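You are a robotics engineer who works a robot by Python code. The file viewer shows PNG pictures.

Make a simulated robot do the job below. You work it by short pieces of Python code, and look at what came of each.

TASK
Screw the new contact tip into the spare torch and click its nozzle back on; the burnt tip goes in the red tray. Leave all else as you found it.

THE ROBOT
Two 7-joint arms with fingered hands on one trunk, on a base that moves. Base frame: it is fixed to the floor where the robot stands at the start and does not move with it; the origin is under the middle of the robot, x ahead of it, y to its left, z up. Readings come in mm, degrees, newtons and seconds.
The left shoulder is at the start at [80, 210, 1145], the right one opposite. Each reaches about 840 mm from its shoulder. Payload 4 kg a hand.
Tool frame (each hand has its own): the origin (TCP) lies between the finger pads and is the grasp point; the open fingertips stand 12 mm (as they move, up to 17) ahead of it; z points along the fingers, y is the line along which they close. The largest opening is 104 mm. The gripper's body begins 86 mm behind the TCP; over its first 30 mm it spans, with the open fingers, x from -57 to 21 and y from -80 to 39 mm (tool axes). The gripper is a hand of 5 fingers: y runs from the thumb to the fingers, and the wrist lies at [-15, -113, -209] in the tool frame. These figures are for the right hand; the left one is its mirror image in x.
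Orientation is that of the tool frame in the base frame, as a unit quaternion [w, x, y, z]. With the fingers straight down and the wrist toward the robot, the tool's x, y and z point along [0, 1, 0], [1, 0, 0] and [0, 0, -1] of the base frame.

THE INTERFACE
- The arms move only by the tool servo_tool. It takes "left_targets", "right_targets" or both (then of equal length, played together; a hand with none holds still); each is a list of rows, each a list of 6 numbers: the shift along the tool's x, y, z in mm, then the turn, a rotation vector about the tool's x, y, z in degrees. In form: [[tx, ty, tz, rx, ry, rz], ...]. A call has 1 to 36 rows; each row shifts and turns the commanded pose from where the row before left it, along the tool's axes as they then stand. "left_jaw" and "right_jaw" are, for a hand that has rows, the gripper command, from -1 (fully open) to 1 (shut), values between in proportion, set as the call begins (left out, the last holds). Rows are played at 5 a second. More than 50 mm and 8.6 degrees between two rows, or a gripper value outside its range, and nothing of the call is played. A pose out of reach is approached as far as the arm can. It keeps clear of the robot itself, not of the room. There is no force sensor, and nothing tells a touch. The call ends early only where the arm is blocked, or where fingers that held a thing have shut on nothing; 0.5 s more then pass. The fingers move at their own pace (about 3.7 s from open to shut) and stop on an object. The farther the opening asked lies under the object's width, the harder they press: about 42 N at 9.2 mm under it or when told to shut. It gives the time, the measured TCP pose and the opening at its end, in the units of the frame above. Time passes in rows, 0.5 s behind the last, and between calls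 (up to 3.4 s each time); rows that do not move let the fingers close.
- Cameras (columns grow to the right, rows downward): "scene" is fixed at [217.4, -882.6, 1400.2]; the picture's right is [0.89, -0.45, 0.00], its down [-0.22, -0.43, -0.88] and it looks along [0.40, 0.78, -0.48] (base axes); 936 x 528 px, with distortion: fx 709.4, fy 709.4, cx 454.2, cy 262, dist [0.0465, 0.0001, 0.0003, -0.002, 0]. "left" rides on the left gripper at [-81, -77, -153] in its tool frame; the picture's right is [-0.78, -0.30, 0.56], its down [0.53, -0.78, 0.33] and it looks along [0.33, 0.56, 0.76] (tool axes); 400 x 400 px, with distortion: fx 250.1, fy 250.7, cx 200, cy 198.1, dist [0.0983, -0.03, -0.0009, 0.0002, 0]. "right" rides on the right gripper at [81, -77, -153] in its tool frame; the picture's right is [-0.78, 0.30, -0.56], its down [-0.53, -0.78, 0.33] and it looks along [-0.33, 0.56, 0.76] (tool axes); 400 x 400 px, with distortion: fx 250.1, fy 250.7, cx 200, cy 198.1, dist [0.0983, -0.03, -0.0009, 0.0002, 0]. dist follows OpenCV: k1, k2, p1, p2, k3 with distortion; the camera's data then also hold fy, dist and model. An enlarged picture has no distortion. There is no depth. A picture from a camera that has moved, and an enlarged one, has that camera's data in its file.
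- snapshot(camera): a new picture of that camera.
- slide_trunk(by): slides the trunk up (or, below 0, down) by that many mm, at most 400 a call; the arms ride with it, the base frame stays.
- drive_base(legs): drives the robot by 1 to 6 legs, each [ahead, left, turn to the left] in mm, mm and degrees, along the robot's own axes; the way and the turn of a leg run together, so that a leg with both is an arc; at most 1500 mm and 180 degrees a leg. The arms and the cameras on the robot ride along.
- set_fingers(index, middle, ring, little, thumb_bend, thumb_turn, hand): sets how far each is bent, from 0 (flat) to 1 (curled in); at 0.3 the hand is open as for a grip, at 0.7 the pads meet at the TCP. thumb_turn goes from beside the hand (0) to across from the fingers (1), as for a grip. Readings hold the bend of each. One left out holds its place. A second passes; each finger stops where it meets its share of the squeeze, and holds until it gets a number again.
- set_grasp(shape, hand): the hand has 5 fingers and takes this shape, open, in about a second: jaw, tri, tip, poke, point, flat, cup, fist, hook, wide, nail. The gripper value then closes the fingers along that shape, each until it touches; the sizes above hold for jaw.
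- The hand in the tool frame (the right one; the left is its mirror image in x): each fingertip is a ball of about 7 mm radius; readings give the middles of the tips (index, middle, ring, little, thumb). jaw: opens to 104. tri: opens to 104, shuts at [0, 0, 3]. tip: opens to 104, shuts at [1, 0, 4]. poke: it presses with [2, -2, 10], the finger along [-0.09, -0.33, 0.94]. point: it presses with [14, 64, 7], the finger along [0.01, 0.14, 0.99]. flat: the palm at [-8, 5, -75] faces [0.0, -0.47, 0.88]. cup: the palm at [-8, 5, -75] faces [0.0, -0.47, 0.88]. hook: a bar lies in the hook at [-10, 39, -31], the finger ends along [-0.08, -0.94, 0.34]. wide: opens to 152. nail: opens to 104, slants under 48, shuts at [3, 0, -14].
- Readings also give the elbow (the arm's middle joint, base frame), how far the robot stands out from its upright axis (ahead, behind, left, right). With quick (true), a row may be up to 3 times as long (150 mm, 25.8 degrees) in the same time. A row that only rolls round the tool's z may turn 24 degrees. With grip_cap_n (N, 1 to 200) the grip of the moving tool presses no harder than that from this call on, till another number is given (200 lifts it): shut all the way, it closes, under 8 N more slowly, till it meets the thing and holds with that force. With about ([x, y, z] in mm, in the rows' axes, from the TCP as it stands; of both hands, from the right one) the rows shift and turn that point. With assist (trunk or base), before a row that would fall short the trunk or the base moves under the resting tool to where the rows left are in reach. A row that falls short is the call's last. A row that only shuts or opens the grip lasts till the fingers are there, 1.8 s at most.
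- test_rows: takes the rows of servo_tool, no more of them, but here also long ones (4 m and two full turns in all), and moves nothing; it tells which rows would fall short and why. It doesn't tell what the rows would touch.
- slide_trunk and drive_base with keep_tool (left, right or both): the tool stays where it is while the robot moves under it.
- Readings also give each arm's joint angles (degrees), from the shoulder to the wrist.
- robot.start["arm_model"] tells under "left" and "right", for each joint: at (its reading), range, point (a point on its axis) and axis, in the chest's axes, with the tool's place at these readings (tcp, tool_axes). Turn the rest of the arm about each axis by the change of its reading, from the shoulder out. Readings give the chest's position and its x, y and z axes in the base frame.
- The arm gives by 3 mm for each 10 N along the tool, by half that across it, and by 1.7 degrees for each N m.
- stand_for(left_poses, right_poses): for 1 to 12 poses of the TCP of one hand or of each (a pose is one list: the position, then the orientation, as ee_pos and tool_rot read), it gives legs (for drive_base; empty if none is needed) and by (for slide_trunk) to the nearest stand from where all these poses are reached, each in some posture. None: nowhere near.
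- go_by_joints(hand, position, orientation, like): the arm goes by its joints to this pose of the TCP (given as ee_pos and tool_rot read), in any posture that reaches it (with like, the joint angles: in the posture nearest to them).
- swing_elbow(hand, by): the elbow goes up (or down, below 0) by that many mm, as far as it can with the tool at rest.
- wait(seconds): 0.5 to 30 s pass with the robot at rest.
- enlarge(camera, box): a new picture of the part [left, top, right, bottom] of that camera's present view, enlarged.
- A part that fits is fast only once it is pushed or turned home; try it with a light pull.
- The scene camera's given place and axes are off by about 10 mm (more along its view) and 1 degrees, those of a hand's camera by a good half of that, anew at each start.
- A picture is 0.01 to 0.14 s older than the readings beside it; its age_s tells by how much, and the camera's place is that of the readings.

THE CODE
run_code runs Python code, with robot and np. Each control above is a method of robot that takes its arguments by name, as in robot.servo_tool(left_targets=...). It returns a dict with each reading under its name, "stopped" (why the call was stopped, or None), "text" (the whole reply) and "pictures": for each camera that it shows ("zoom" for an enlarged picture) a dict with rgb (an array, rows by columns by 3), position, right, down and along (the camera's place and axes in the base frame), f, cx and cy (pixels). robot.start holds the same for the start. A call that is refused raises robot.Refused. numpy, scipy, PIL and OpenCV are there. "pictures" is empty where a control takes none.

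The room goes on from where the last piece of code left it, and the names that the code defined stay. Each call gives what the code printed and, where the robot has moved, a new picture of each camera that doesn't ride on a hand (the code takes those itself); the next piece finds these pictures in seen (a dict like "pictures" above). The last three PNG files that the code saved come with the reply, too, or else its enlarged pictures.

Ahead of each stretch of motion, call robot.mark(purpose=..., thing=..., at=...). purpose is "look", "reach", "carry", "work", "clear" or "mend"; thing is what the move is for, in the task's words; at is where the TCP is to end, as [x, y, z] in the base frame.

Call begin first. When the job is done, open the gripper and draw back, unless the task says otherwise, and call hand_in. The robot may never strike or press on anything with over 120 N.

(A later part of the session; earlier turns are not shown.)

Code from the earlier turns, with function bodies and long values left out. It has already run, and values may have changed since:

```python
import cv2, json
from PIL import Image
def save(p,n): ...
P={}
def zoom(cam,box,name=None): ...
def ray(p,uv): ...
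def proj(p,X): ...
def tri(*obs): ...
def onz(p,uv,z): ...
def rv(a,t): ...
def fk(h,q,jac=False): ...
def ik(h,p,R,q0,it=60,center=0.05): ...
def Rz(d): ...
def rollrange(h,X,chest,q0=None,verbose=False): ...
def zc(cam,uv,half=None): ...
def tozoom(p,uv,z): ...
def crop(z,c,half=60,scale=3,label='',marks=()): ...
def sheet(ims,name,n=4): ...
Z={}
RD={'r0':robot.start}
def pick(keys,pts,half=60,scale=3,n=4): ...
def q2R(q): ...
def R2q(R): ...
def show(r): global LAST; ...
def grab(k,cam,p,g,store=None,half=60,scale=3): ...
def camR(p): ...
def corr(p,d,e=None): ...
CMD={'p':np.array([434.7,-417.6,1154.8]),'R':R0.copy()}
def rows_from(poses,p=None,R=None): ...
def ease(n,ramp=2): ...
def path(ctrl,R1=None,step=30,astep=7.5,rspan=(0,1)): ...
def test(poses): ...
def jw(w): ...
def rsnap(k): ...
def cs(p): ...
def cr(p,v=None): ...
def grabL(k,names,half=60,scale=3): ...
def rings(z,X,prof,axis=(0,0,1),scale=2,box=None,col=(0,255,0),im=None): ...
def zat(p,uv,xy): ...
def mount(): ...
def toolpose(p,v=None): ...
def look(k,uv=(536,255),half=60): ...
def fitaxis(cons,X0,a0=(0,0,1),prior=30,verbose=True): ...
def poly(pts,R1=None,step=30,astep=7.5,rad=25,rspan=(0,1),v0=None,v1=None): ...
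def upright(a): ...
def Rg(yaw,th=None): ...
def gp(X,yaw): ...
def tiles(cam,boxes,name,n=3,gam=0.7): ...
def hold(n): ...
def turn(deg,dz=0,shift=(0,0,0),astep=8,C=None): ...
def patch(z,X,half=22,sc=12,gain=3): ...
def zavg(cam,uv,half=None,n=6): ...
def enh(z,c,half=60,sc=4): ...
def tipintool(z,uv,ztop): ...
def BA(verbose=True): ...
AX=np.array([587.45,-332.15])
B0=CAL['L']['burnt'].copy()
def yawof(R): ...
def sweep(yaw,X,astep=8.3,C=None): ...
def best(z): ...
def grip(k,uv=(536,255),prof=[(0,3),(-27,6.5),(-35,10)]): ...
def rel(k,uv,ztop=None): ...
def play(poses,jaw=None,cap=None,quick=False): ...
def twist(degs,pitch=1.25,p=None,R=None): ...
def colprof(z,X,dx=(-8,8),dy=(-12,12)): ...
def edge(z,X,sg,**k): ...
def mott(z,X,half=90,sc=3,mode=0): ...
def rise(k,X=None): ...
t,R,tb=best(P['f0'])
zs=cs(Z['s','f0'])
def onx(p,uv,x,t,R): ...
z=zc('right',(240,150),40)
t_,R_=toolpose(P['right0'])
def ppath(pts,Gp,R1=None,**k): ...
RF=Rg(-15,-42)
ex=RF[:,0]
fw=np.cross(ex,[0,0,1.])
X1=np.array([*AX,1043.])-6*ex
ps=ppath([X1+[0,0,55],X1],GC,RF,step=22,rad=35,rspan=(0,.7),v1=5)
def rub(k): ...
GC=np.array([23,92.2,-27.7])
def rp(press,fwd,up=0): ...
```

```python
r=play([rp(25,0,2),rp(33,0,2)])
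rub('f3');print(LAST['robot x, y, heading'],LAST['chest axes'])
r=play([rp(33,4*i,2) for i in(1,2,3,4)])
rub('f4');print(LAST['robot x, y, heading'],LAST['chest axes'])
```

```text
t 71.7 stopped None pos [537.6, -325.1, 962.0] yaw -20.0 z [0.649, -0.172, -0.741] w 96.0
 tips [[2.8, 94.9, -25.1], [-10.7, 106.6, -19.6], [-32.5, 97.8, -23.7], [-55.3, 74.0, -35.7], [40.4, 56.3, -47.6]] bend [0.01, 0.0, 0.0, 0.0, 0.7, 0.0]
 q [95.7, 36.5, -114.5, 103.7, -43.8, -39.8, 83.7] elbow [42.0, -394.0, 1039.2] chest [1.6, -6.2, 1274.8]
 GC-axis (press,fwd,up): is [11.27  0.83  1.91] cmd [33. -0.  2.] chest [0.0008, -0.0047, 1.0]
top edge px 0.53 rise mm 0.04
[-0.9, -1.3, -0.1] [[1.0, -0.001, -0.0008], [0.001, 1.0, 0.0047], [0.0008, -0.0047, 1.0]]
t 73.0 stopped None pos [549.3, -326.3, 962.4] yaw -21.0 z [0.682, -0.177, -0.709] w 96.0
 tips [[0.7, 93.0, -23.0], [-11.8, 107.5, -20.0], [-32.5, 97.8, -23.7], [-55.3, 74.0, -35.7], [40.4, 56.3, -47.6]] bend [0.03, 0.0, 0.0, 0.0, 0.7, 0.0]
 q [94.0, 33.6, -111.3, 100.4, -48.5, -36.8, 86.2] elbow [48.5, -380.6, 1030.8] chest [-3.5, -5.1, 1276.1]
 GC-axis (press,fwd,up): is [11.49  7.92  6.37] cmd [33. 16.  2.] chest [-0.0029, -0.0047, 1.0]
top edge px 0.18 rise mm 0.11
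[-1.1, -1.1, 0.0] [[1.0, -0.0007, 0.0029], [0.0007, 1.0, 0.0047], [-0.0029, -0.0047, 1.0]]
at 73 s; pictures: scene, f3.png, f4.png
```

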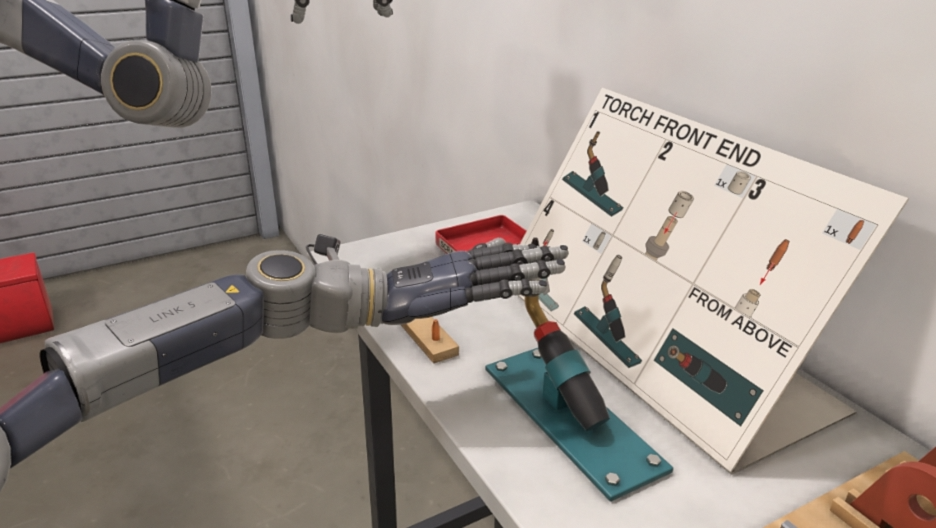

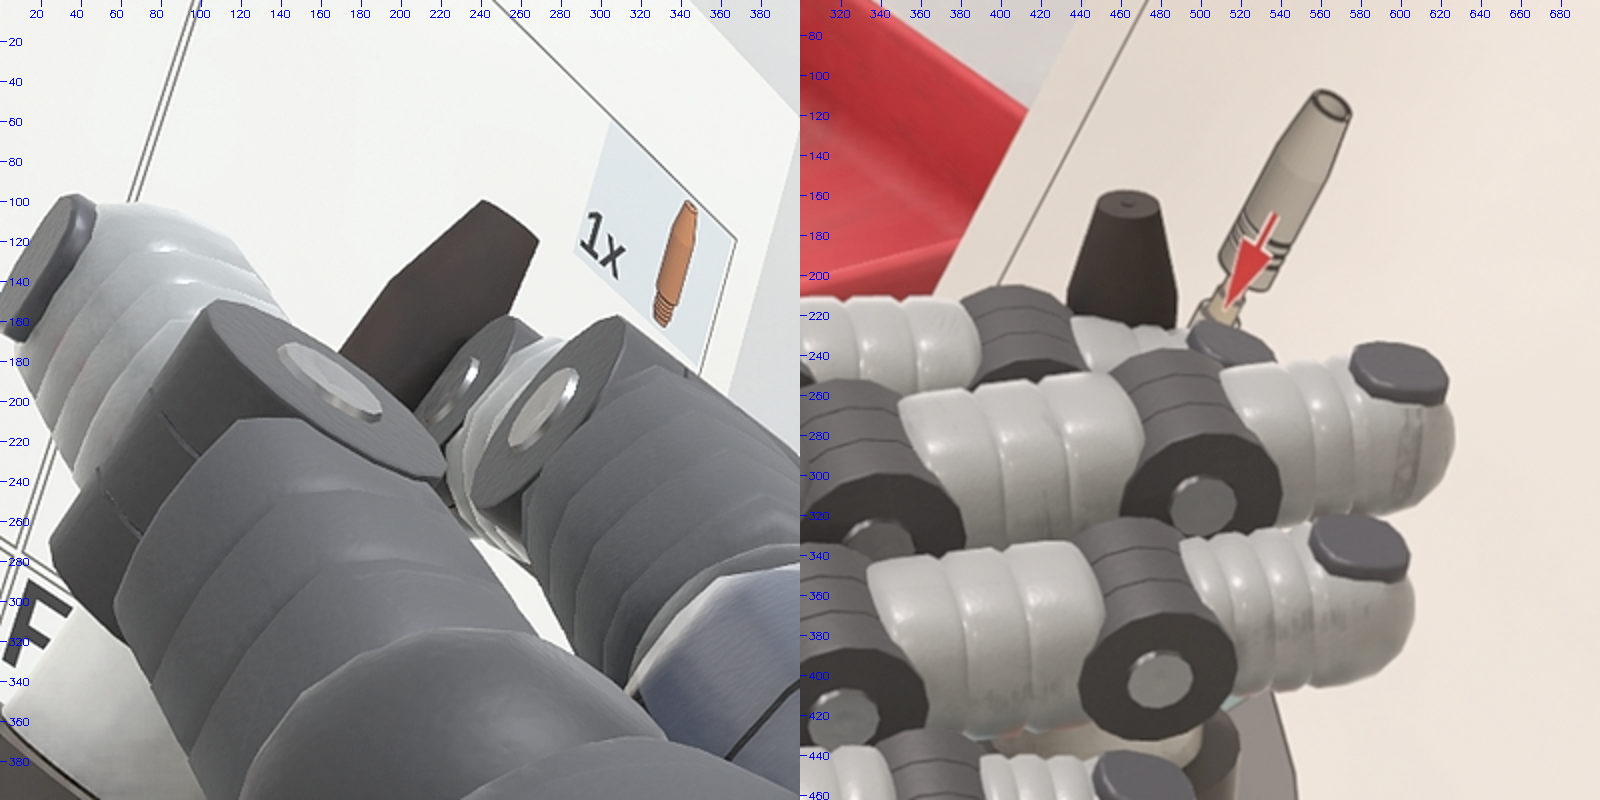

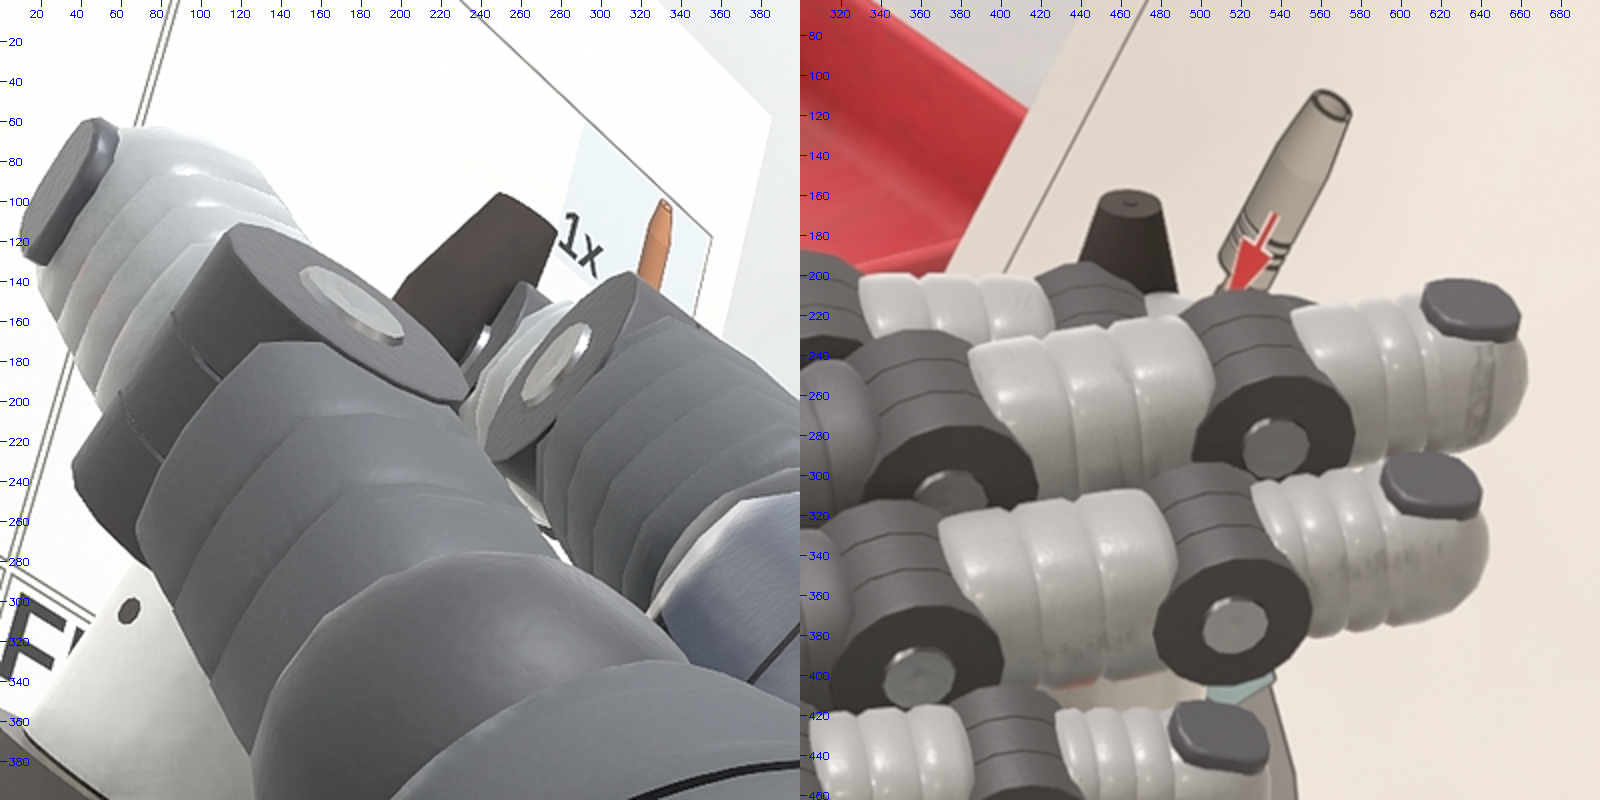

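```python
r=play([rp(33,20,0),rp(33,24,-1.5)])
rub('f5');print(LAST['robot x, y, heading'],LAST['chest axes'])
sheet([patch(Z['s',k],B0) for k in('f1','f3','f4','f5')],'a.png',4)
```

```text
t 73.9 stopped None pos [558.1, -331.0, 962.4] yaw -21.2 z [0.675, -0.168, -0.718] w 0.0
 tips [[1.2, 100.0, -30.3], [-12.6, 108.2, -20.7], [-32.5, 97.8, -23.7], [-55.3, 74.0, -35.7], [40.4, 56.3, -47.6]] bend [0.0, 0.0, 0.0, 0.0, 0.7, 0.0]
 q [91.3, 34.1, -108.4, 98.9, -46.3, -36.4, 85.6] elbow [55.6, -381.0, 1030.4] chest [-1.5, -5.0, 1277.5]
 GC-axis (press,fwd,up): is [ 8.48 19.12  4.09] cmd [33.  24.  -1.5] chest [-0.0019, -0.0051, 1.0]
top edge px 0.38 rise mm 0.07
[-0.6, -1.2, 0.0] [[1.0, -0.0002, 0.0019], [0.0002, 1.0, 0.0051], [-0.0019, -0.0051, 1.0]]
at 74 s; pictures: scene, f5.png
```

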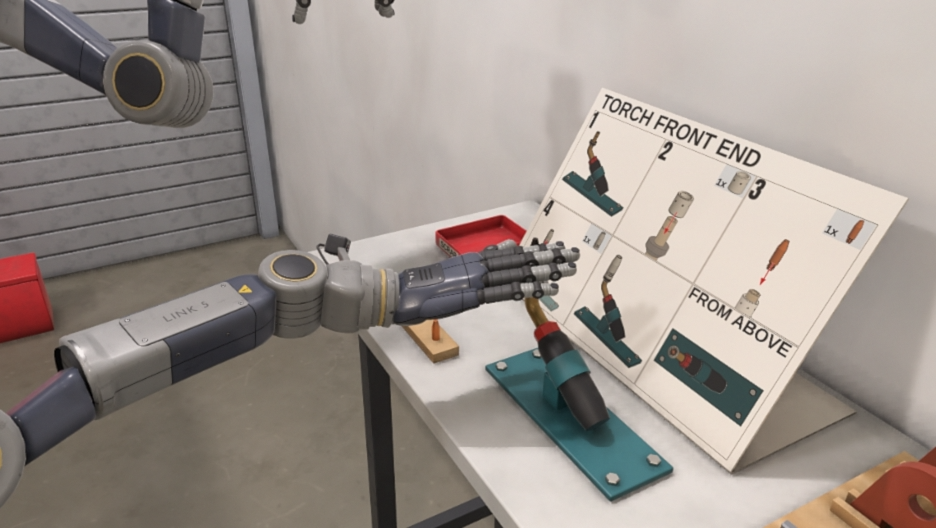

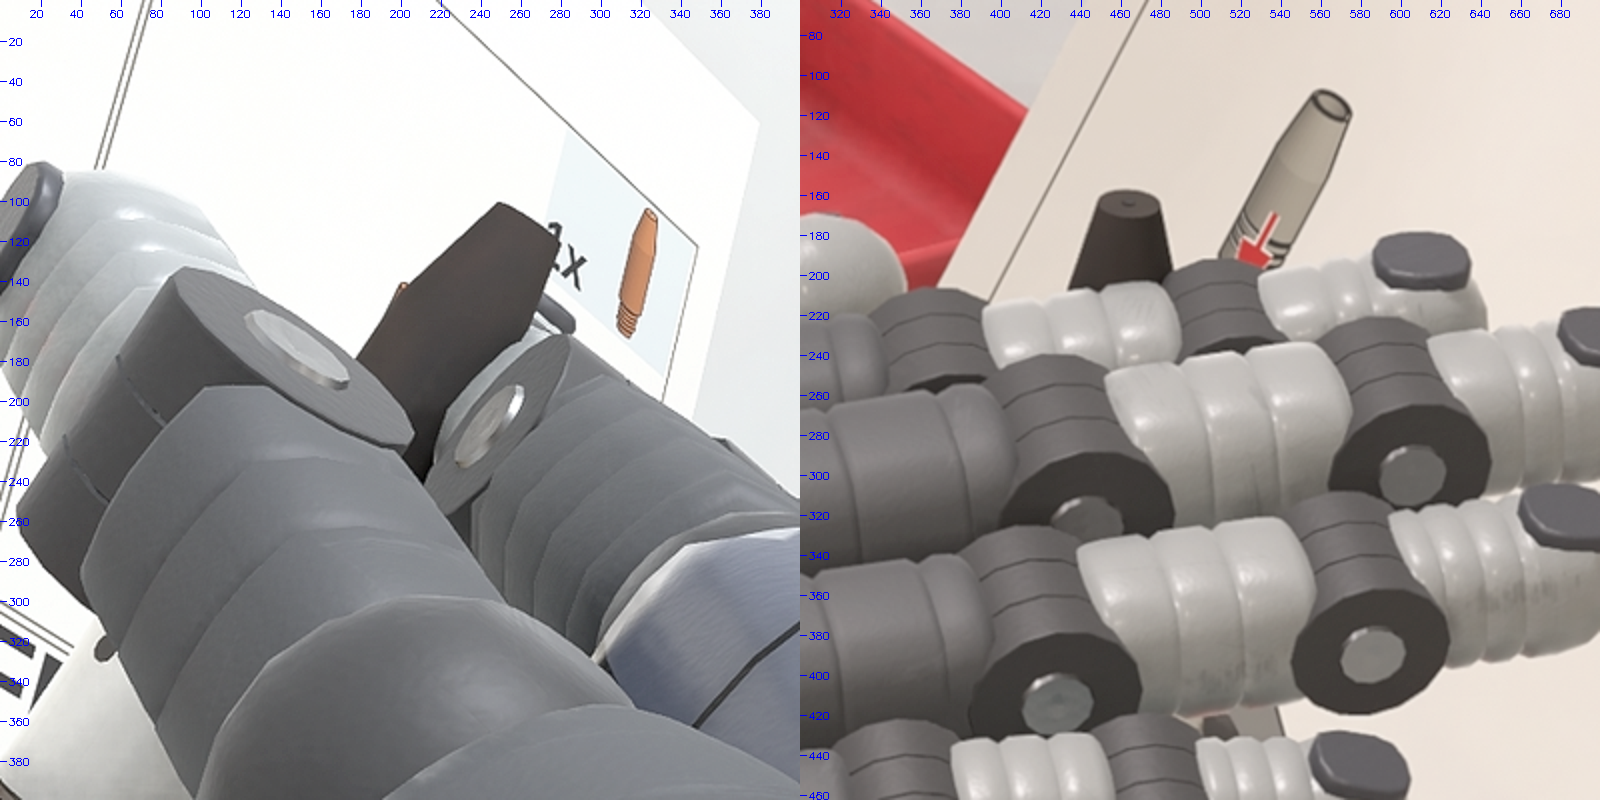

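```python
def force():
    c=LAST['chest axes'][2];F=-np.array([c[0]-0.0021,c[1]+0.0013,0])*1e4
    R=q2R(LAST['right_tool_rot']);tip=np.array(LAST['right_fingertips'][0]);d=R@(tip-[10,33,-80]);d[2]=0;d/=np.linalg.norm(d);n=np.cross([0,0,1.],d)
    X=np.array(LAST['right_ee_pos'])+R@tip
    print(' N,T in N',round(F@n*.74),round(F@d*.74),'ball ahead',round((X-[*AX,0])@d,1),'side',round((X-[*AX,0])@n,1),'z',round(X[2],1))
force()
r=play([rp(20,18,0),rp(5,12,1),rp(-3,4,1),rp(-3,-3,1),rp(8,-3,1),rp(22,-3,1),rp(36,-3,1),rp(46,-2,1)])
rub('f6');force()
r=play([rp(46,3,-1.5),rp(46,9,-4),rp(46,15,-6.5)])
rub('f7');force()
```

```text
N,T in N 38 15 ball ahead 23.9 side -9.7 z 1053.5
t 76.0 stopped None pos [539.0, -315.7, 961.6] yaw -22.0 z [0.651, -0.173, -0.739] w 95.8
 tips [[-4.3, 93.4, -24.4], [-16.3, 106.5, -20.3], [-32.5, 97.8, -23.7], [-55.3, 74.0, -35.7], [40.4, 56.3, -47.6]] bend [0.02, 0.0, 0.0, 0.0, 0.7, 0.0]
 q [92.2, 36.9, -114.8, 103.7, -44.8, -44.3, 86.7] elbow [53.8, -395.8, 1041.7] chest [0.3, -7.8, 1273.4]
 GC-axis (press,fwd,up): is [18.86 -0.41  2.  ] cmd [46. -2.  1.] chest [0.0001, -0.006, 1.0]
top edge px 0.5 rise mm 0.05
 N,T in N 38 -4 ball ahead 3.2 side -8.9 z 1042.0
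t 77.0 stopped None pos [550.7, -317.9, 957.6] yaw -22.9 z [0.681, -0.178, -0.71] w 95.8
 tips [[-5.4, 95.7, -27.1], [-16.7, 107.5, -22.0], [-32.5, 97.8, -23.7], [-55.3, 74.0, -35.7], [40.4, 56.3, -47.6]] bend [0.0, 0.0, 0.0, 0.0, 0.7, 0.0]
 q [90.7, 34.3, -111.9, 99.5, -50.1, -40.9, 90.3] elbow [58.8, -384.0, 1031.3] chest [-5.3, -6.5, 1275.4]
 GC-axis (press,fwd,up): is [18.02  8.14  1.59] cmd [46.  15.  -6.5] chest [-0.0029, -0.0056, 1.0]
top edge px 0.3 rise mm 0.08
 N,T in N 46 16 ball ahead 11.4 side -8.0 z 1043.5
at 77 s; pictures: scene, f6.png, f7.png
```

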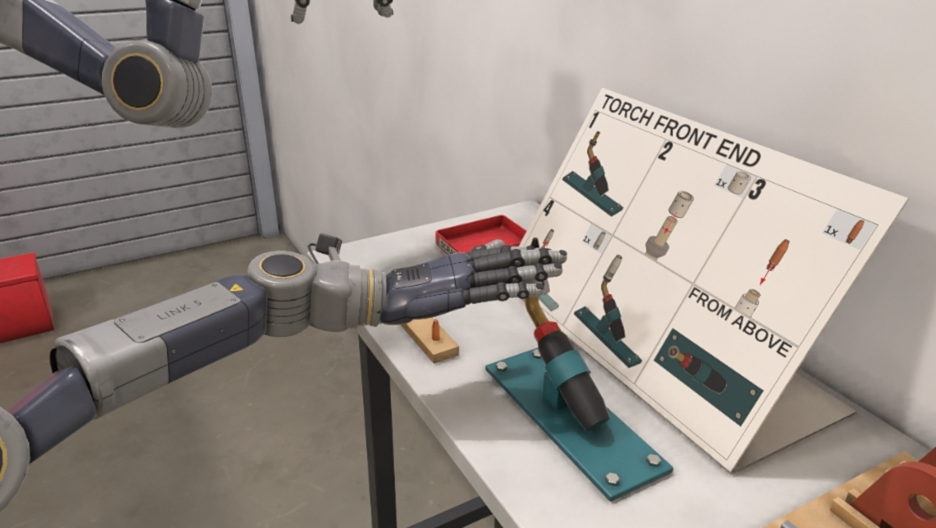

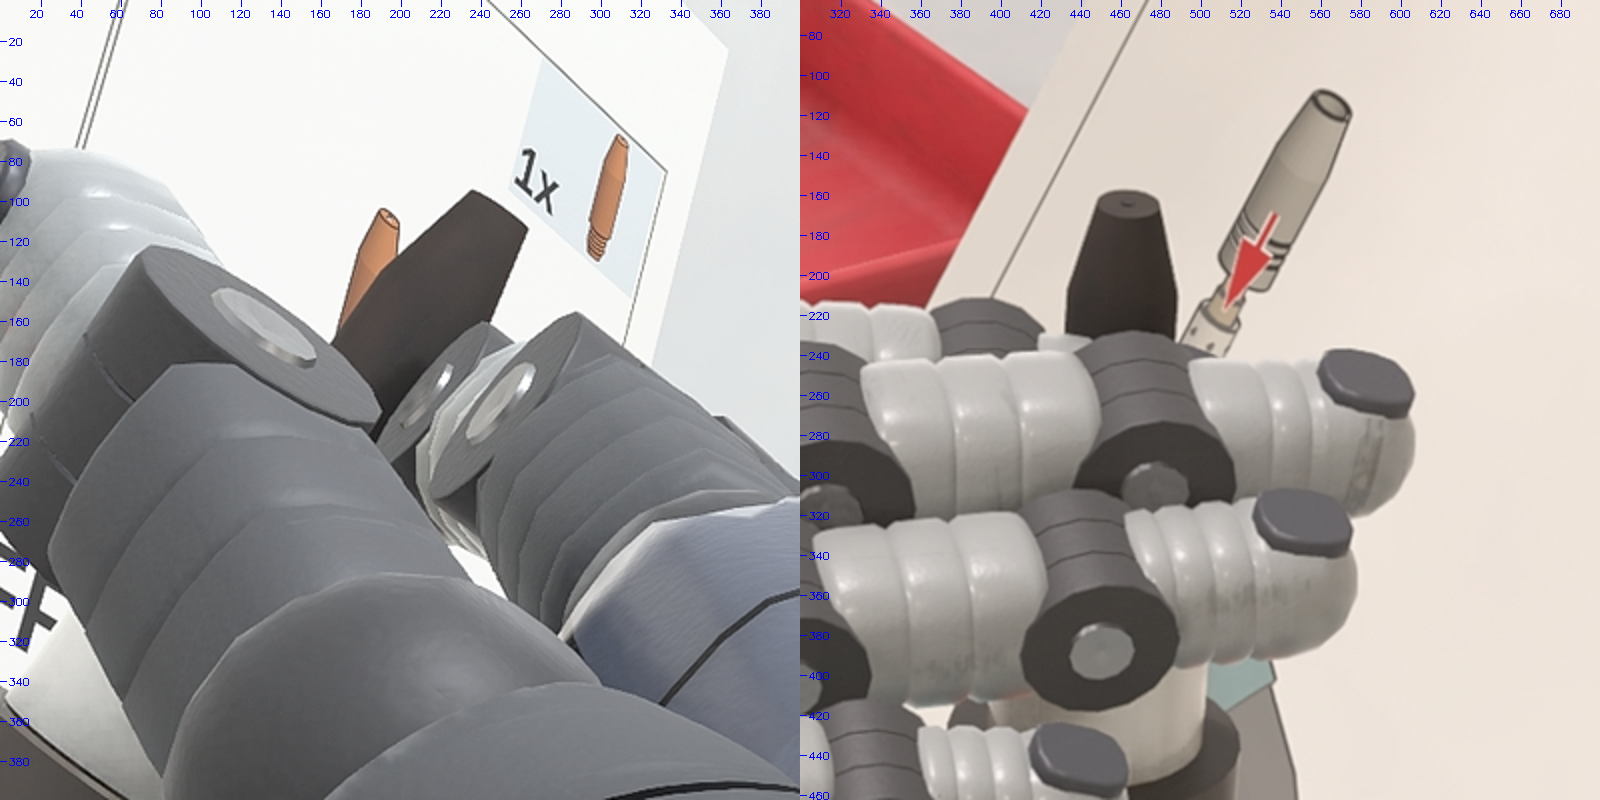

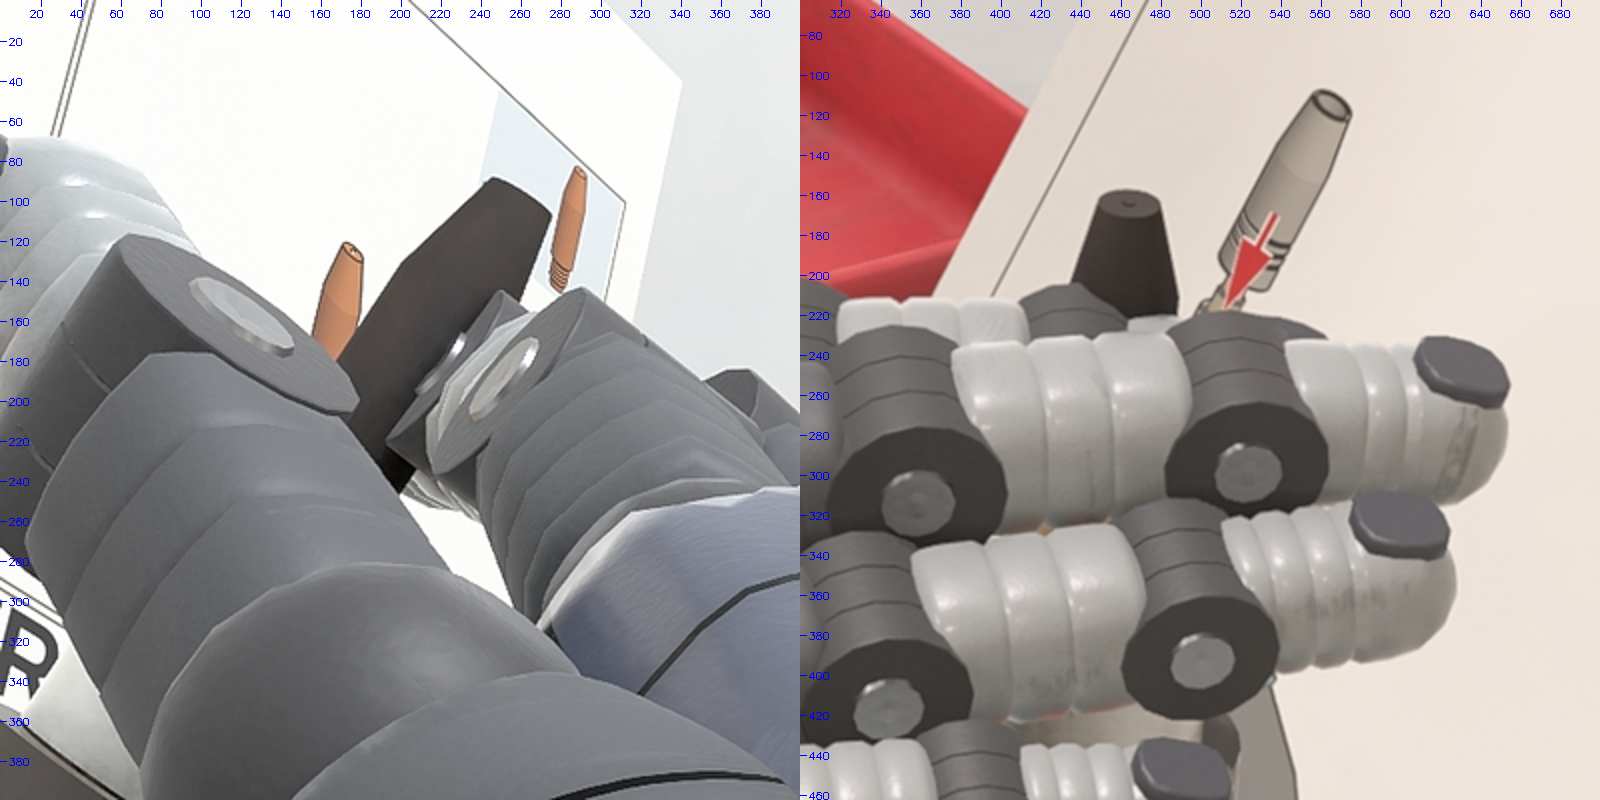

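```python
Z['s','f7']=zavg('scene',(536,255),None,12)
def mott2(z,X,sc=4):
    c=proj(cs(z),X);M=np.array([[1/sc,-0.06/sc,c[0]-30],[0,1/sc,c[1]-10]])
    f=cv2.GaussianBlur(z['rgb'].astype(np.float32),(0,0),1.3)
    im=cv2.warpAffine(f,M,(60*sc,80*sc),flags=cv2.INTER_CUBIC|cv2.WARP_INVERSE_MAP)
    v=np.log(im[...,0].clip(1)/im[...,2].clip(1));v-=np.median(v[90:170,80:160])
    w=np.log(im.mean(2).clip(1));w-=np.median(w[90:170,80:160])
    return np.dstack([np.clip(128+np.vstack([v*1500,w*500]),0,255).astype(np.uint8)]*3)
sheet([mott2(Z['s',k],B0) for k in('g24','f1','f2','f3','f4','f5','f6','f7')],'a.png',8)
print(robot.snapshot(camera='scene')['text'][:200])
```

```text
taken
at 77 s; pictures: a.png
```

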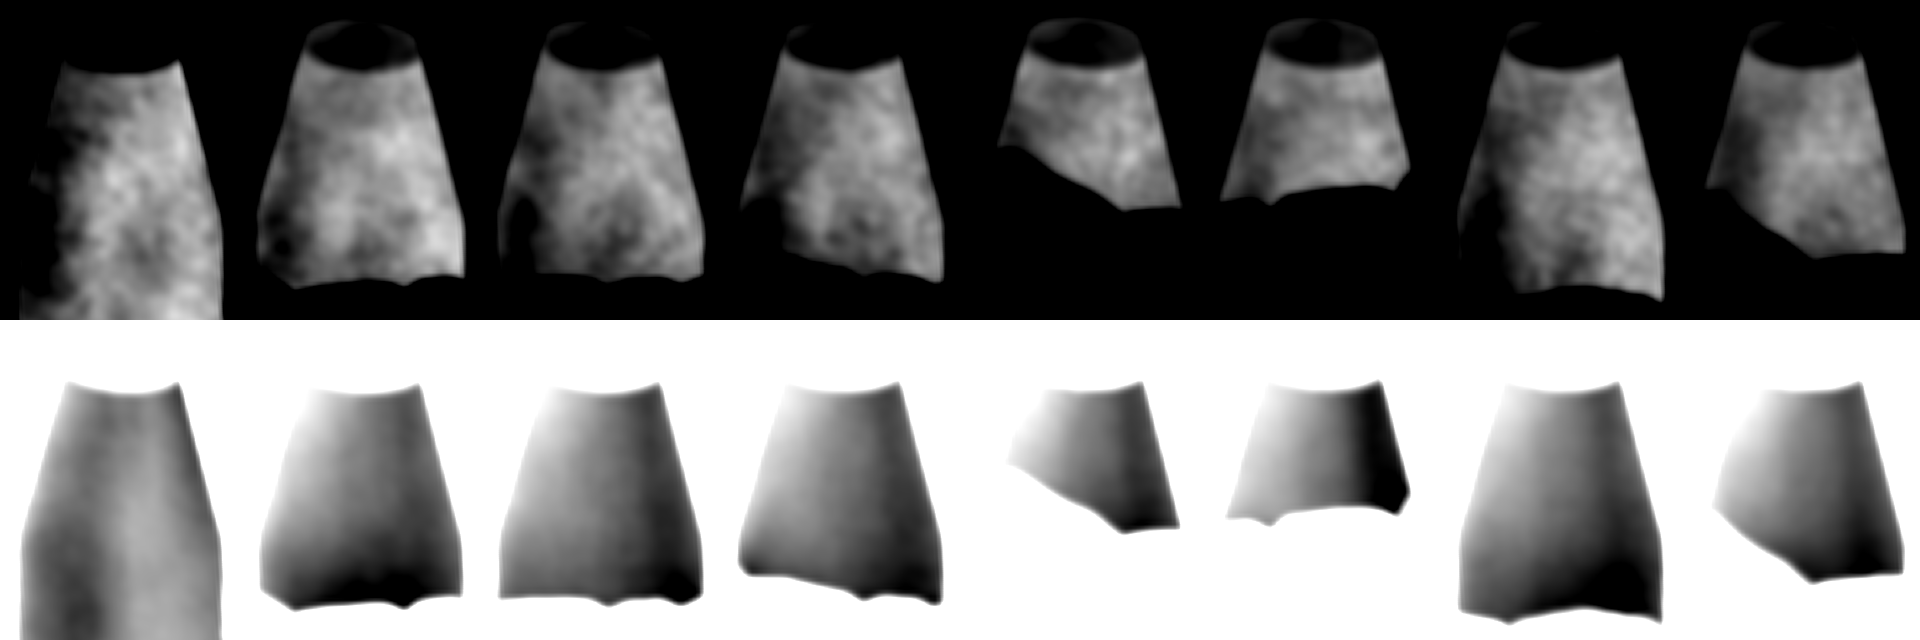

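```python
for i in range(2):
    r=robot.wait(seconds=0.5);show(r);print(r['chest axes'][2],r['robot x, y, heading']);force()
rub('f8')
```

```text
t 77.5 stopped None pos [551.0, -317.8, 958.0] yaw -22.9 z [0.684, -0.175, -0.708] w 95.8
 tips [[-5.4, 95.7, -27.1], [-16.7, 107.5, -22.0], [-32.5, 97.8, -23.7], [-55.3, 74.0, -35.7], [40.4, 56.3, -47.6]] bend [0.0, 0.0, 0.0, 0.0, 0.7, 0.0]
 q [91.0, 34.1, -112.0, 99.4, -50.7, -40.6, 90.8] elbow [55.1, -383.2, 1028.9] chest [-5.1, -6.5, 1275.4]
[-0.0029, -0.0056, 1.0] [-0.9, -1.1, 0.0]
 N,T in N 46 16 ball ahead 11.4 side -7.9 z 1044.0
t 78.0 stopped None pos [551.1, -317.7, 958.0] yaw -23.0 z [0.685, -0.177, -0.707] w 95.8
 tips [[-5.4, 95.7, -27.1], [-16.7, 107.5, -22.0], [-32.5, 97.8, -23.7], [-55.3, 74.0, -35.7], [40.4, 56.3, -47.6]] bend [0.0, 0.0, 0.0, 0.0, 0.7, 0.0]
 q [91.0, 34.1, -112.1, 99.4, -50.8, -40.6, 90.8] elbow [55.1, -383.2, 1028.9] chest [-5.0, -6.5, 1275.4]
[-0.0029, -0.0056, 1.0] [-0.8, -1.2, 0.0]
 N,T in N 46 16 ball ahead 11.3 side -7.9 z 1044.1
 GC-axis (press,fwd,up): is [18.27  8.12  1.11] cmd [46.  15.  -6.5] chest [-0.0029, -0.0056, 1.0]
top edge px 0.3 rise mm 0.09
at 78 s; pictures: scene, f8.png
```

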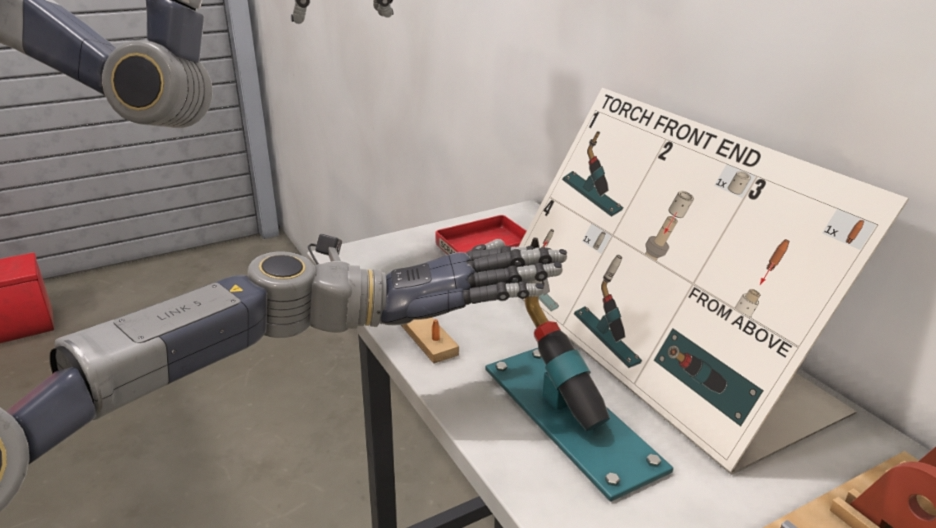

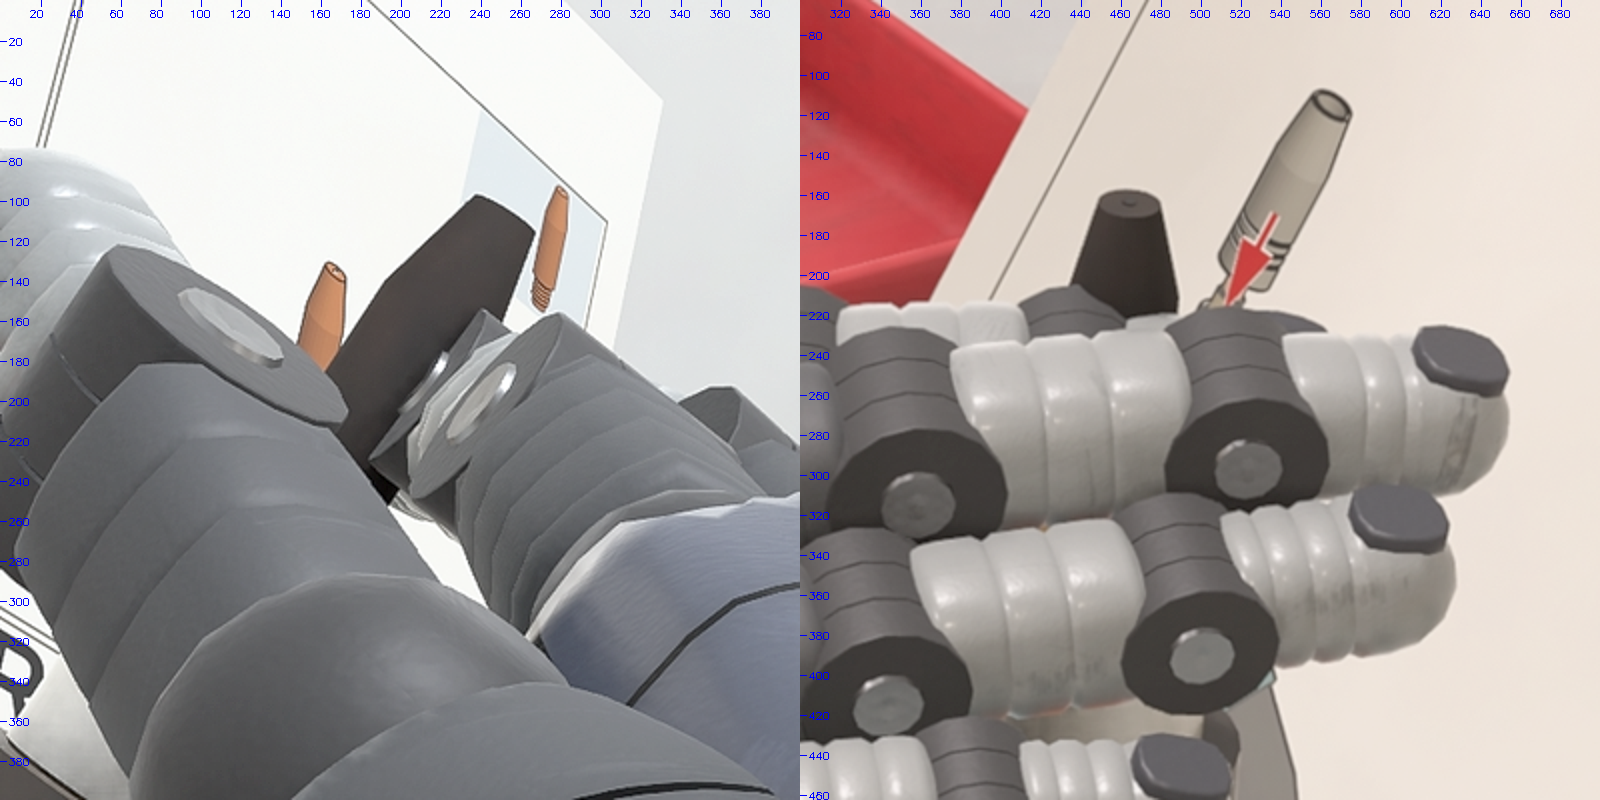

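```python
r=play([rp(55,16,-7),rp(63,19,-8),rp(65,25,-10),rp(65,31,-12),rp(65,36,-13)])
rub('f9');force();print(r['robot x, y, heading'])
```

```text
t 79.4 stopped stopped in row 5 (right hand): the arm was blocked; the commanded pose is now the measured one pos [561.5, -316.6, 952.5] yaw -36.9 z [0.724, -0.159, -0.671] w 0.1
 tips [[5.3, 101.0, -32.2], [-11.4, 106.8, -20.1], [-32.5, 97.8, -23.7], [-55.3, 74.0, -35.7], [40.4, 56.3, -47.6]] bend [0.0, 0.0, 0.0, 0.0, 0.7, 0.0]
 q [91.5, 26.0, -109.2, 95.7, -59.8, -40.8, 100.1] elbow [57.5, -349.7, 1009.3] chest [1.4, -3.3, 1274.5]
time: 79.4
left_ee_pos: [519.5, 30.5, 1237.2]
left_tool_rot: [-0.002, 0.708, 0.706, 0.0]
left_width: 103.7
left_shape: jaw
left_bend: [0.3, 0.3, 0.3, 0.3, 0.3, 0.97]
left_fingertips: [[-6.7, 58.3, 2.6], [11.3, 59.7, 4.1], [28.3, 59.4, -0.2], [42.7, 57.5, -19.6], [0.4, -59.5, 1.9]]
left_joint angles: [-43.4, 74.3, 22.5, 88.6, -44.2, -115.4, -5.6]
left_elbow: [281.3, 10.3, 1174.5]
right_ee_pos: [561.5, -316.6, 952.5]
right_tool_rot: [0.275, 0.789, 0.461, 0.298]
right_width: 0.1
right_shape: flat
right_bend: [0.0, 0.0, 0.0, 0.0, 0.7, 0.0]
right_fingertips: [[5.3, 101.0, -32.2], [-11.4, 106.8, -20.1], [-32.5, 97.8, -23.7], [-55.3, 74.0, -35.7], [40.4, 56.3, -47.6]]
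right_joint angles: [91.5, 26.0, -109.2, 95.7, -59.8, -40.8, 100.1]
right_elbow: [57.5, -349.7, 1009.3]
right joints allow a turn about the tool's z of: [290.0, -320.0]
trunk travel left (down, up): [-650.0, 190.0]
robot x, y, heading: [-0.3, -0.8, -0.1]
stands out: [614.0, 270.0, 298.0, 419.0]
chest position: [1.4, -3.3, 1274.5]
chest axes: [[1.0, -0.0023, -0.0005], [0.0023, 1.0, 0.0028], [0.0004, -0.0028, 1.0]]
stopped in row 5 (right hand): the arm was blocked; the commanded pose is now the measured one
 GC-axis (press,fwd,up): is [ 6.26 14.16 -1.58] cmd [ 65.  36. -13.] chest [0.0004, -0.0028, 1.0]
top edge px 0.49 rise mm 0.05
 N,T in N 16 5 ball ahead 17.1 side -10.2 z 1046.9
[-0.3, -0.8, -0.1]
at 79 s; pictures: scene, f9.png
```

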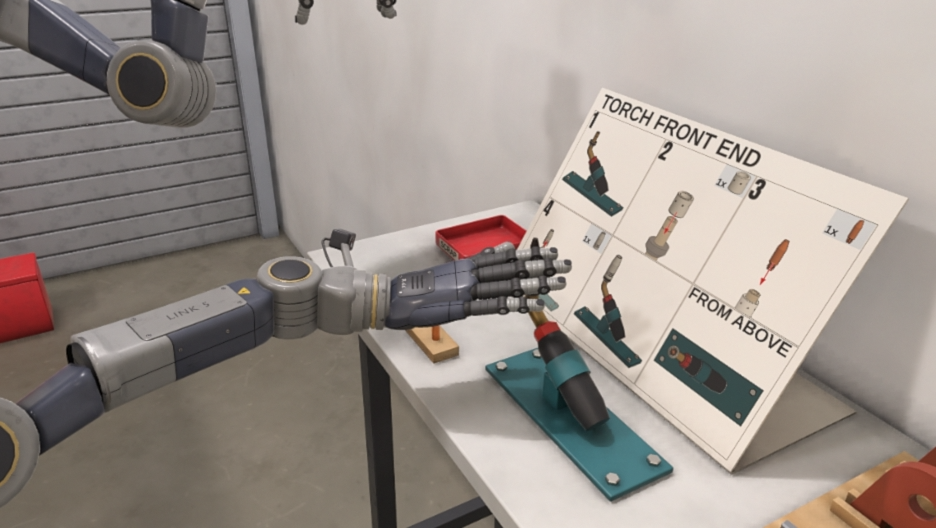

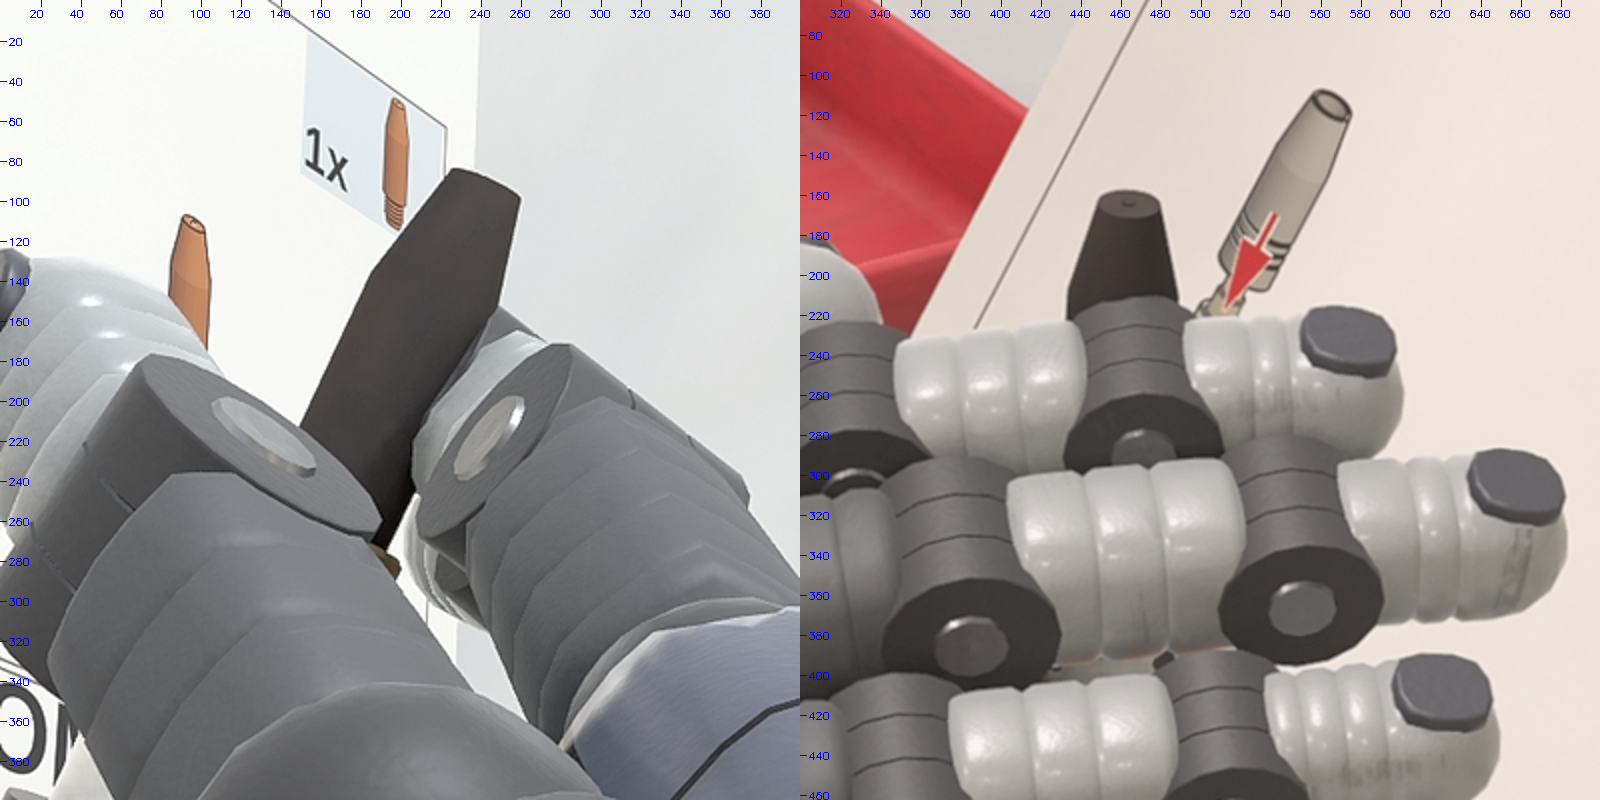

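```python
t,R,tb=best(P['f9']);CMD['p']=tb+ex*8+fw*3;CMD['R']=R
robot.mark(purpose='mend',thing='burnt tip',at=[560,-325,1075])
GK=np.array([0,17,-40.])
c0=CMD['p']+CMD['R']@GC
ps=ppath([c0-ex*22,c0-ex*20+[0,0,55],c0-ex*12+fw*30+[0,0,95]],GC,Rg(-15,-25),step=22,rad=[8,30],rspan=(.3,1))
r=play(ps)
r=robot.set_fingers(index=0.93,middle=0.93,ring=0.95,little=0.95,hand='right');show(r)
look('k0',(500,200),70);
t,R,tb=best(P['k0']);CMD['p']=tb;CMD['R']=R
```

```text
t 81.6 stopped None pos [565.4, -337.8, 1069.2] yaw -10.4 z [0.353, -0.139, -0.925] w 95.8
 tips [[10.9, 96.0, -24.8], [-11.4, 106.8, -20.1], [-32.5, 97.8, -23.7], [-55.3, 74.0, -35.7], [40.4, 56.3, -47.6]] bend [0.0, 0.0, 0.0, 0.0, 0.7, 0.0]
 q [71.8, 74.2, -89.9, 108.0, 25.3, -59.2, 57.4] elbow [151.0, -490.0, 1192.2] chest [1.8, -2.7, 1273.5]
t 82.9 stopped None pos [565.5, -337.6, 1068.8] yaw -10.5 z [0.353, -0.14, -0.925] w 35.1
 tips [[16.2, 78.9, -8.7], [-12.1, 84.3, -1.6], [-37.0, 76.5, -6.1], [-59.4, 60.6, -23.9], [40.4, 56.3, -47.6]] bend [0.16, 0.14, 0.16, 0.21, 0.72, 0.06]
 q [71.8, 74.1, -90.0, 108.0, 25.2, -59.2, 57.5] elbow [151.0, -490.0, 1192.2] chest [1.9, -2.7, 1273.5]
cam in tool [  81.34  -77.72 -153.91] vs cmd [  91.91  -72.92 -149.14]
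 tool by cam [ 564.47 -337.21 1069.26] [-2.99  3.79  2.88]
at 83 s; pictures: scene, right.png, c.png
```

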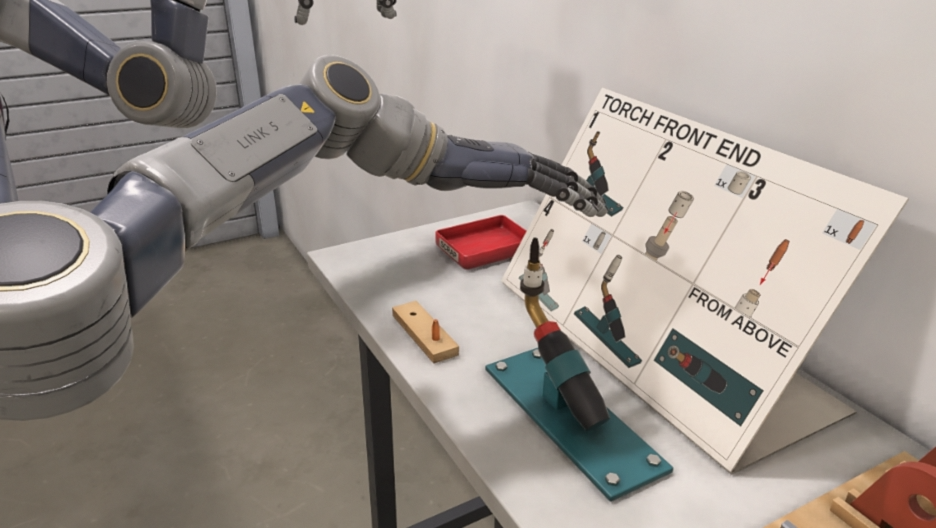

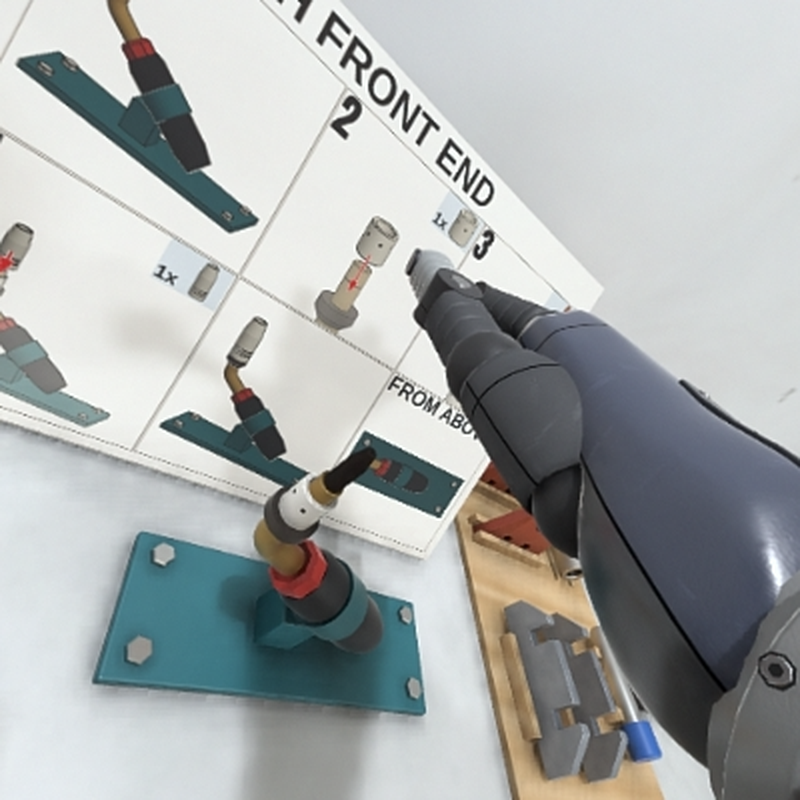

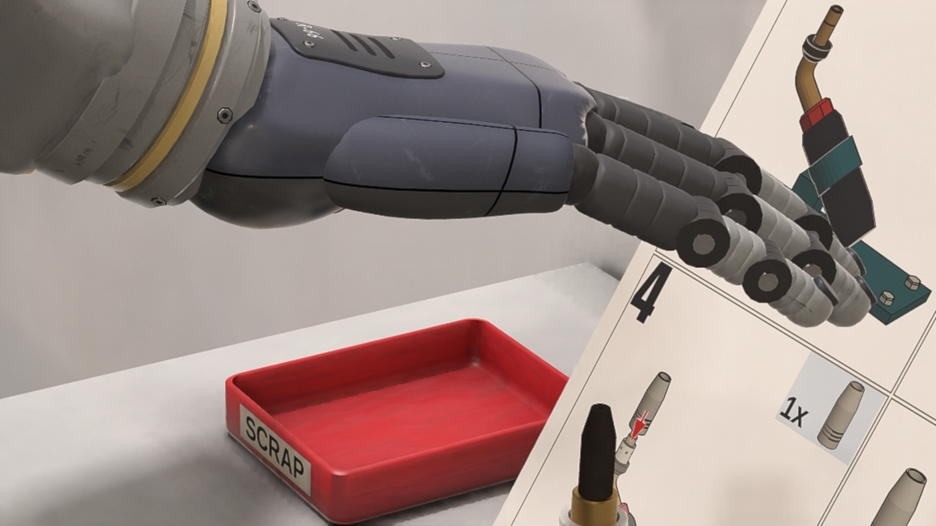

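```python
r=play(path([[575,-332,1088]],Rg(0,0),step=12))
r=robot.wait(seconds=1);show(r)
look('k1',(510,170),60);
```

```text
t 84.7 stopped None pos [576.2, -334.0, 1089.2] yaw 0.3 z [0.003, 0.003, -1.0] w 45.9
 tips [[11.0, 37.1, 2.3], [-12.4, 39.0, 10.2], [-30.8, 31.9, 5.4], [-58.0, 26.9, -11.4], [40.4, 56.3, -47.6]] bend [0.48, 0.42, 0.48, 0.52, 0.34, 0.17]
 q [63.2, 87.7, -82.3, 87.7, 71.7, -63.6, 26.4] elbow [194.9, -485.3, 1259.2] chest [2.0, -2.8, 1273.3]
t 85.7 stopped None pos [574.7, -334.5, 1088.6] yaw 0.2 z [0.003, 0.003, -1.0] w 55.0
 tips [[8.0, 14.8, -1.3], [-10.7, 14.0, 4.9], [-27.7, 7.8, 0.3], [-53.1, 10.9, -13.8], [40.4, 56.3, -47.6]] bend [0.69, 0.64, 0.7, 0.67, 0.34, 0.1]
 q [63.3, 87.7, -82.4, 87.9, 71.6, -63.6, 26.7] elbow [194.9, -485.3, 1259.2] chest [2.2, -2.7, 1273.3]
cam in tool [  82.65  -75.43 -153.08] vs cmd [  79.5  -76.4 -153.7]
 tool by cam [ 576.16 -333.07 1088.64] [ 0.22 -0.19  0.25]
at 86 s; pictures: scene, right.png, c.png
```

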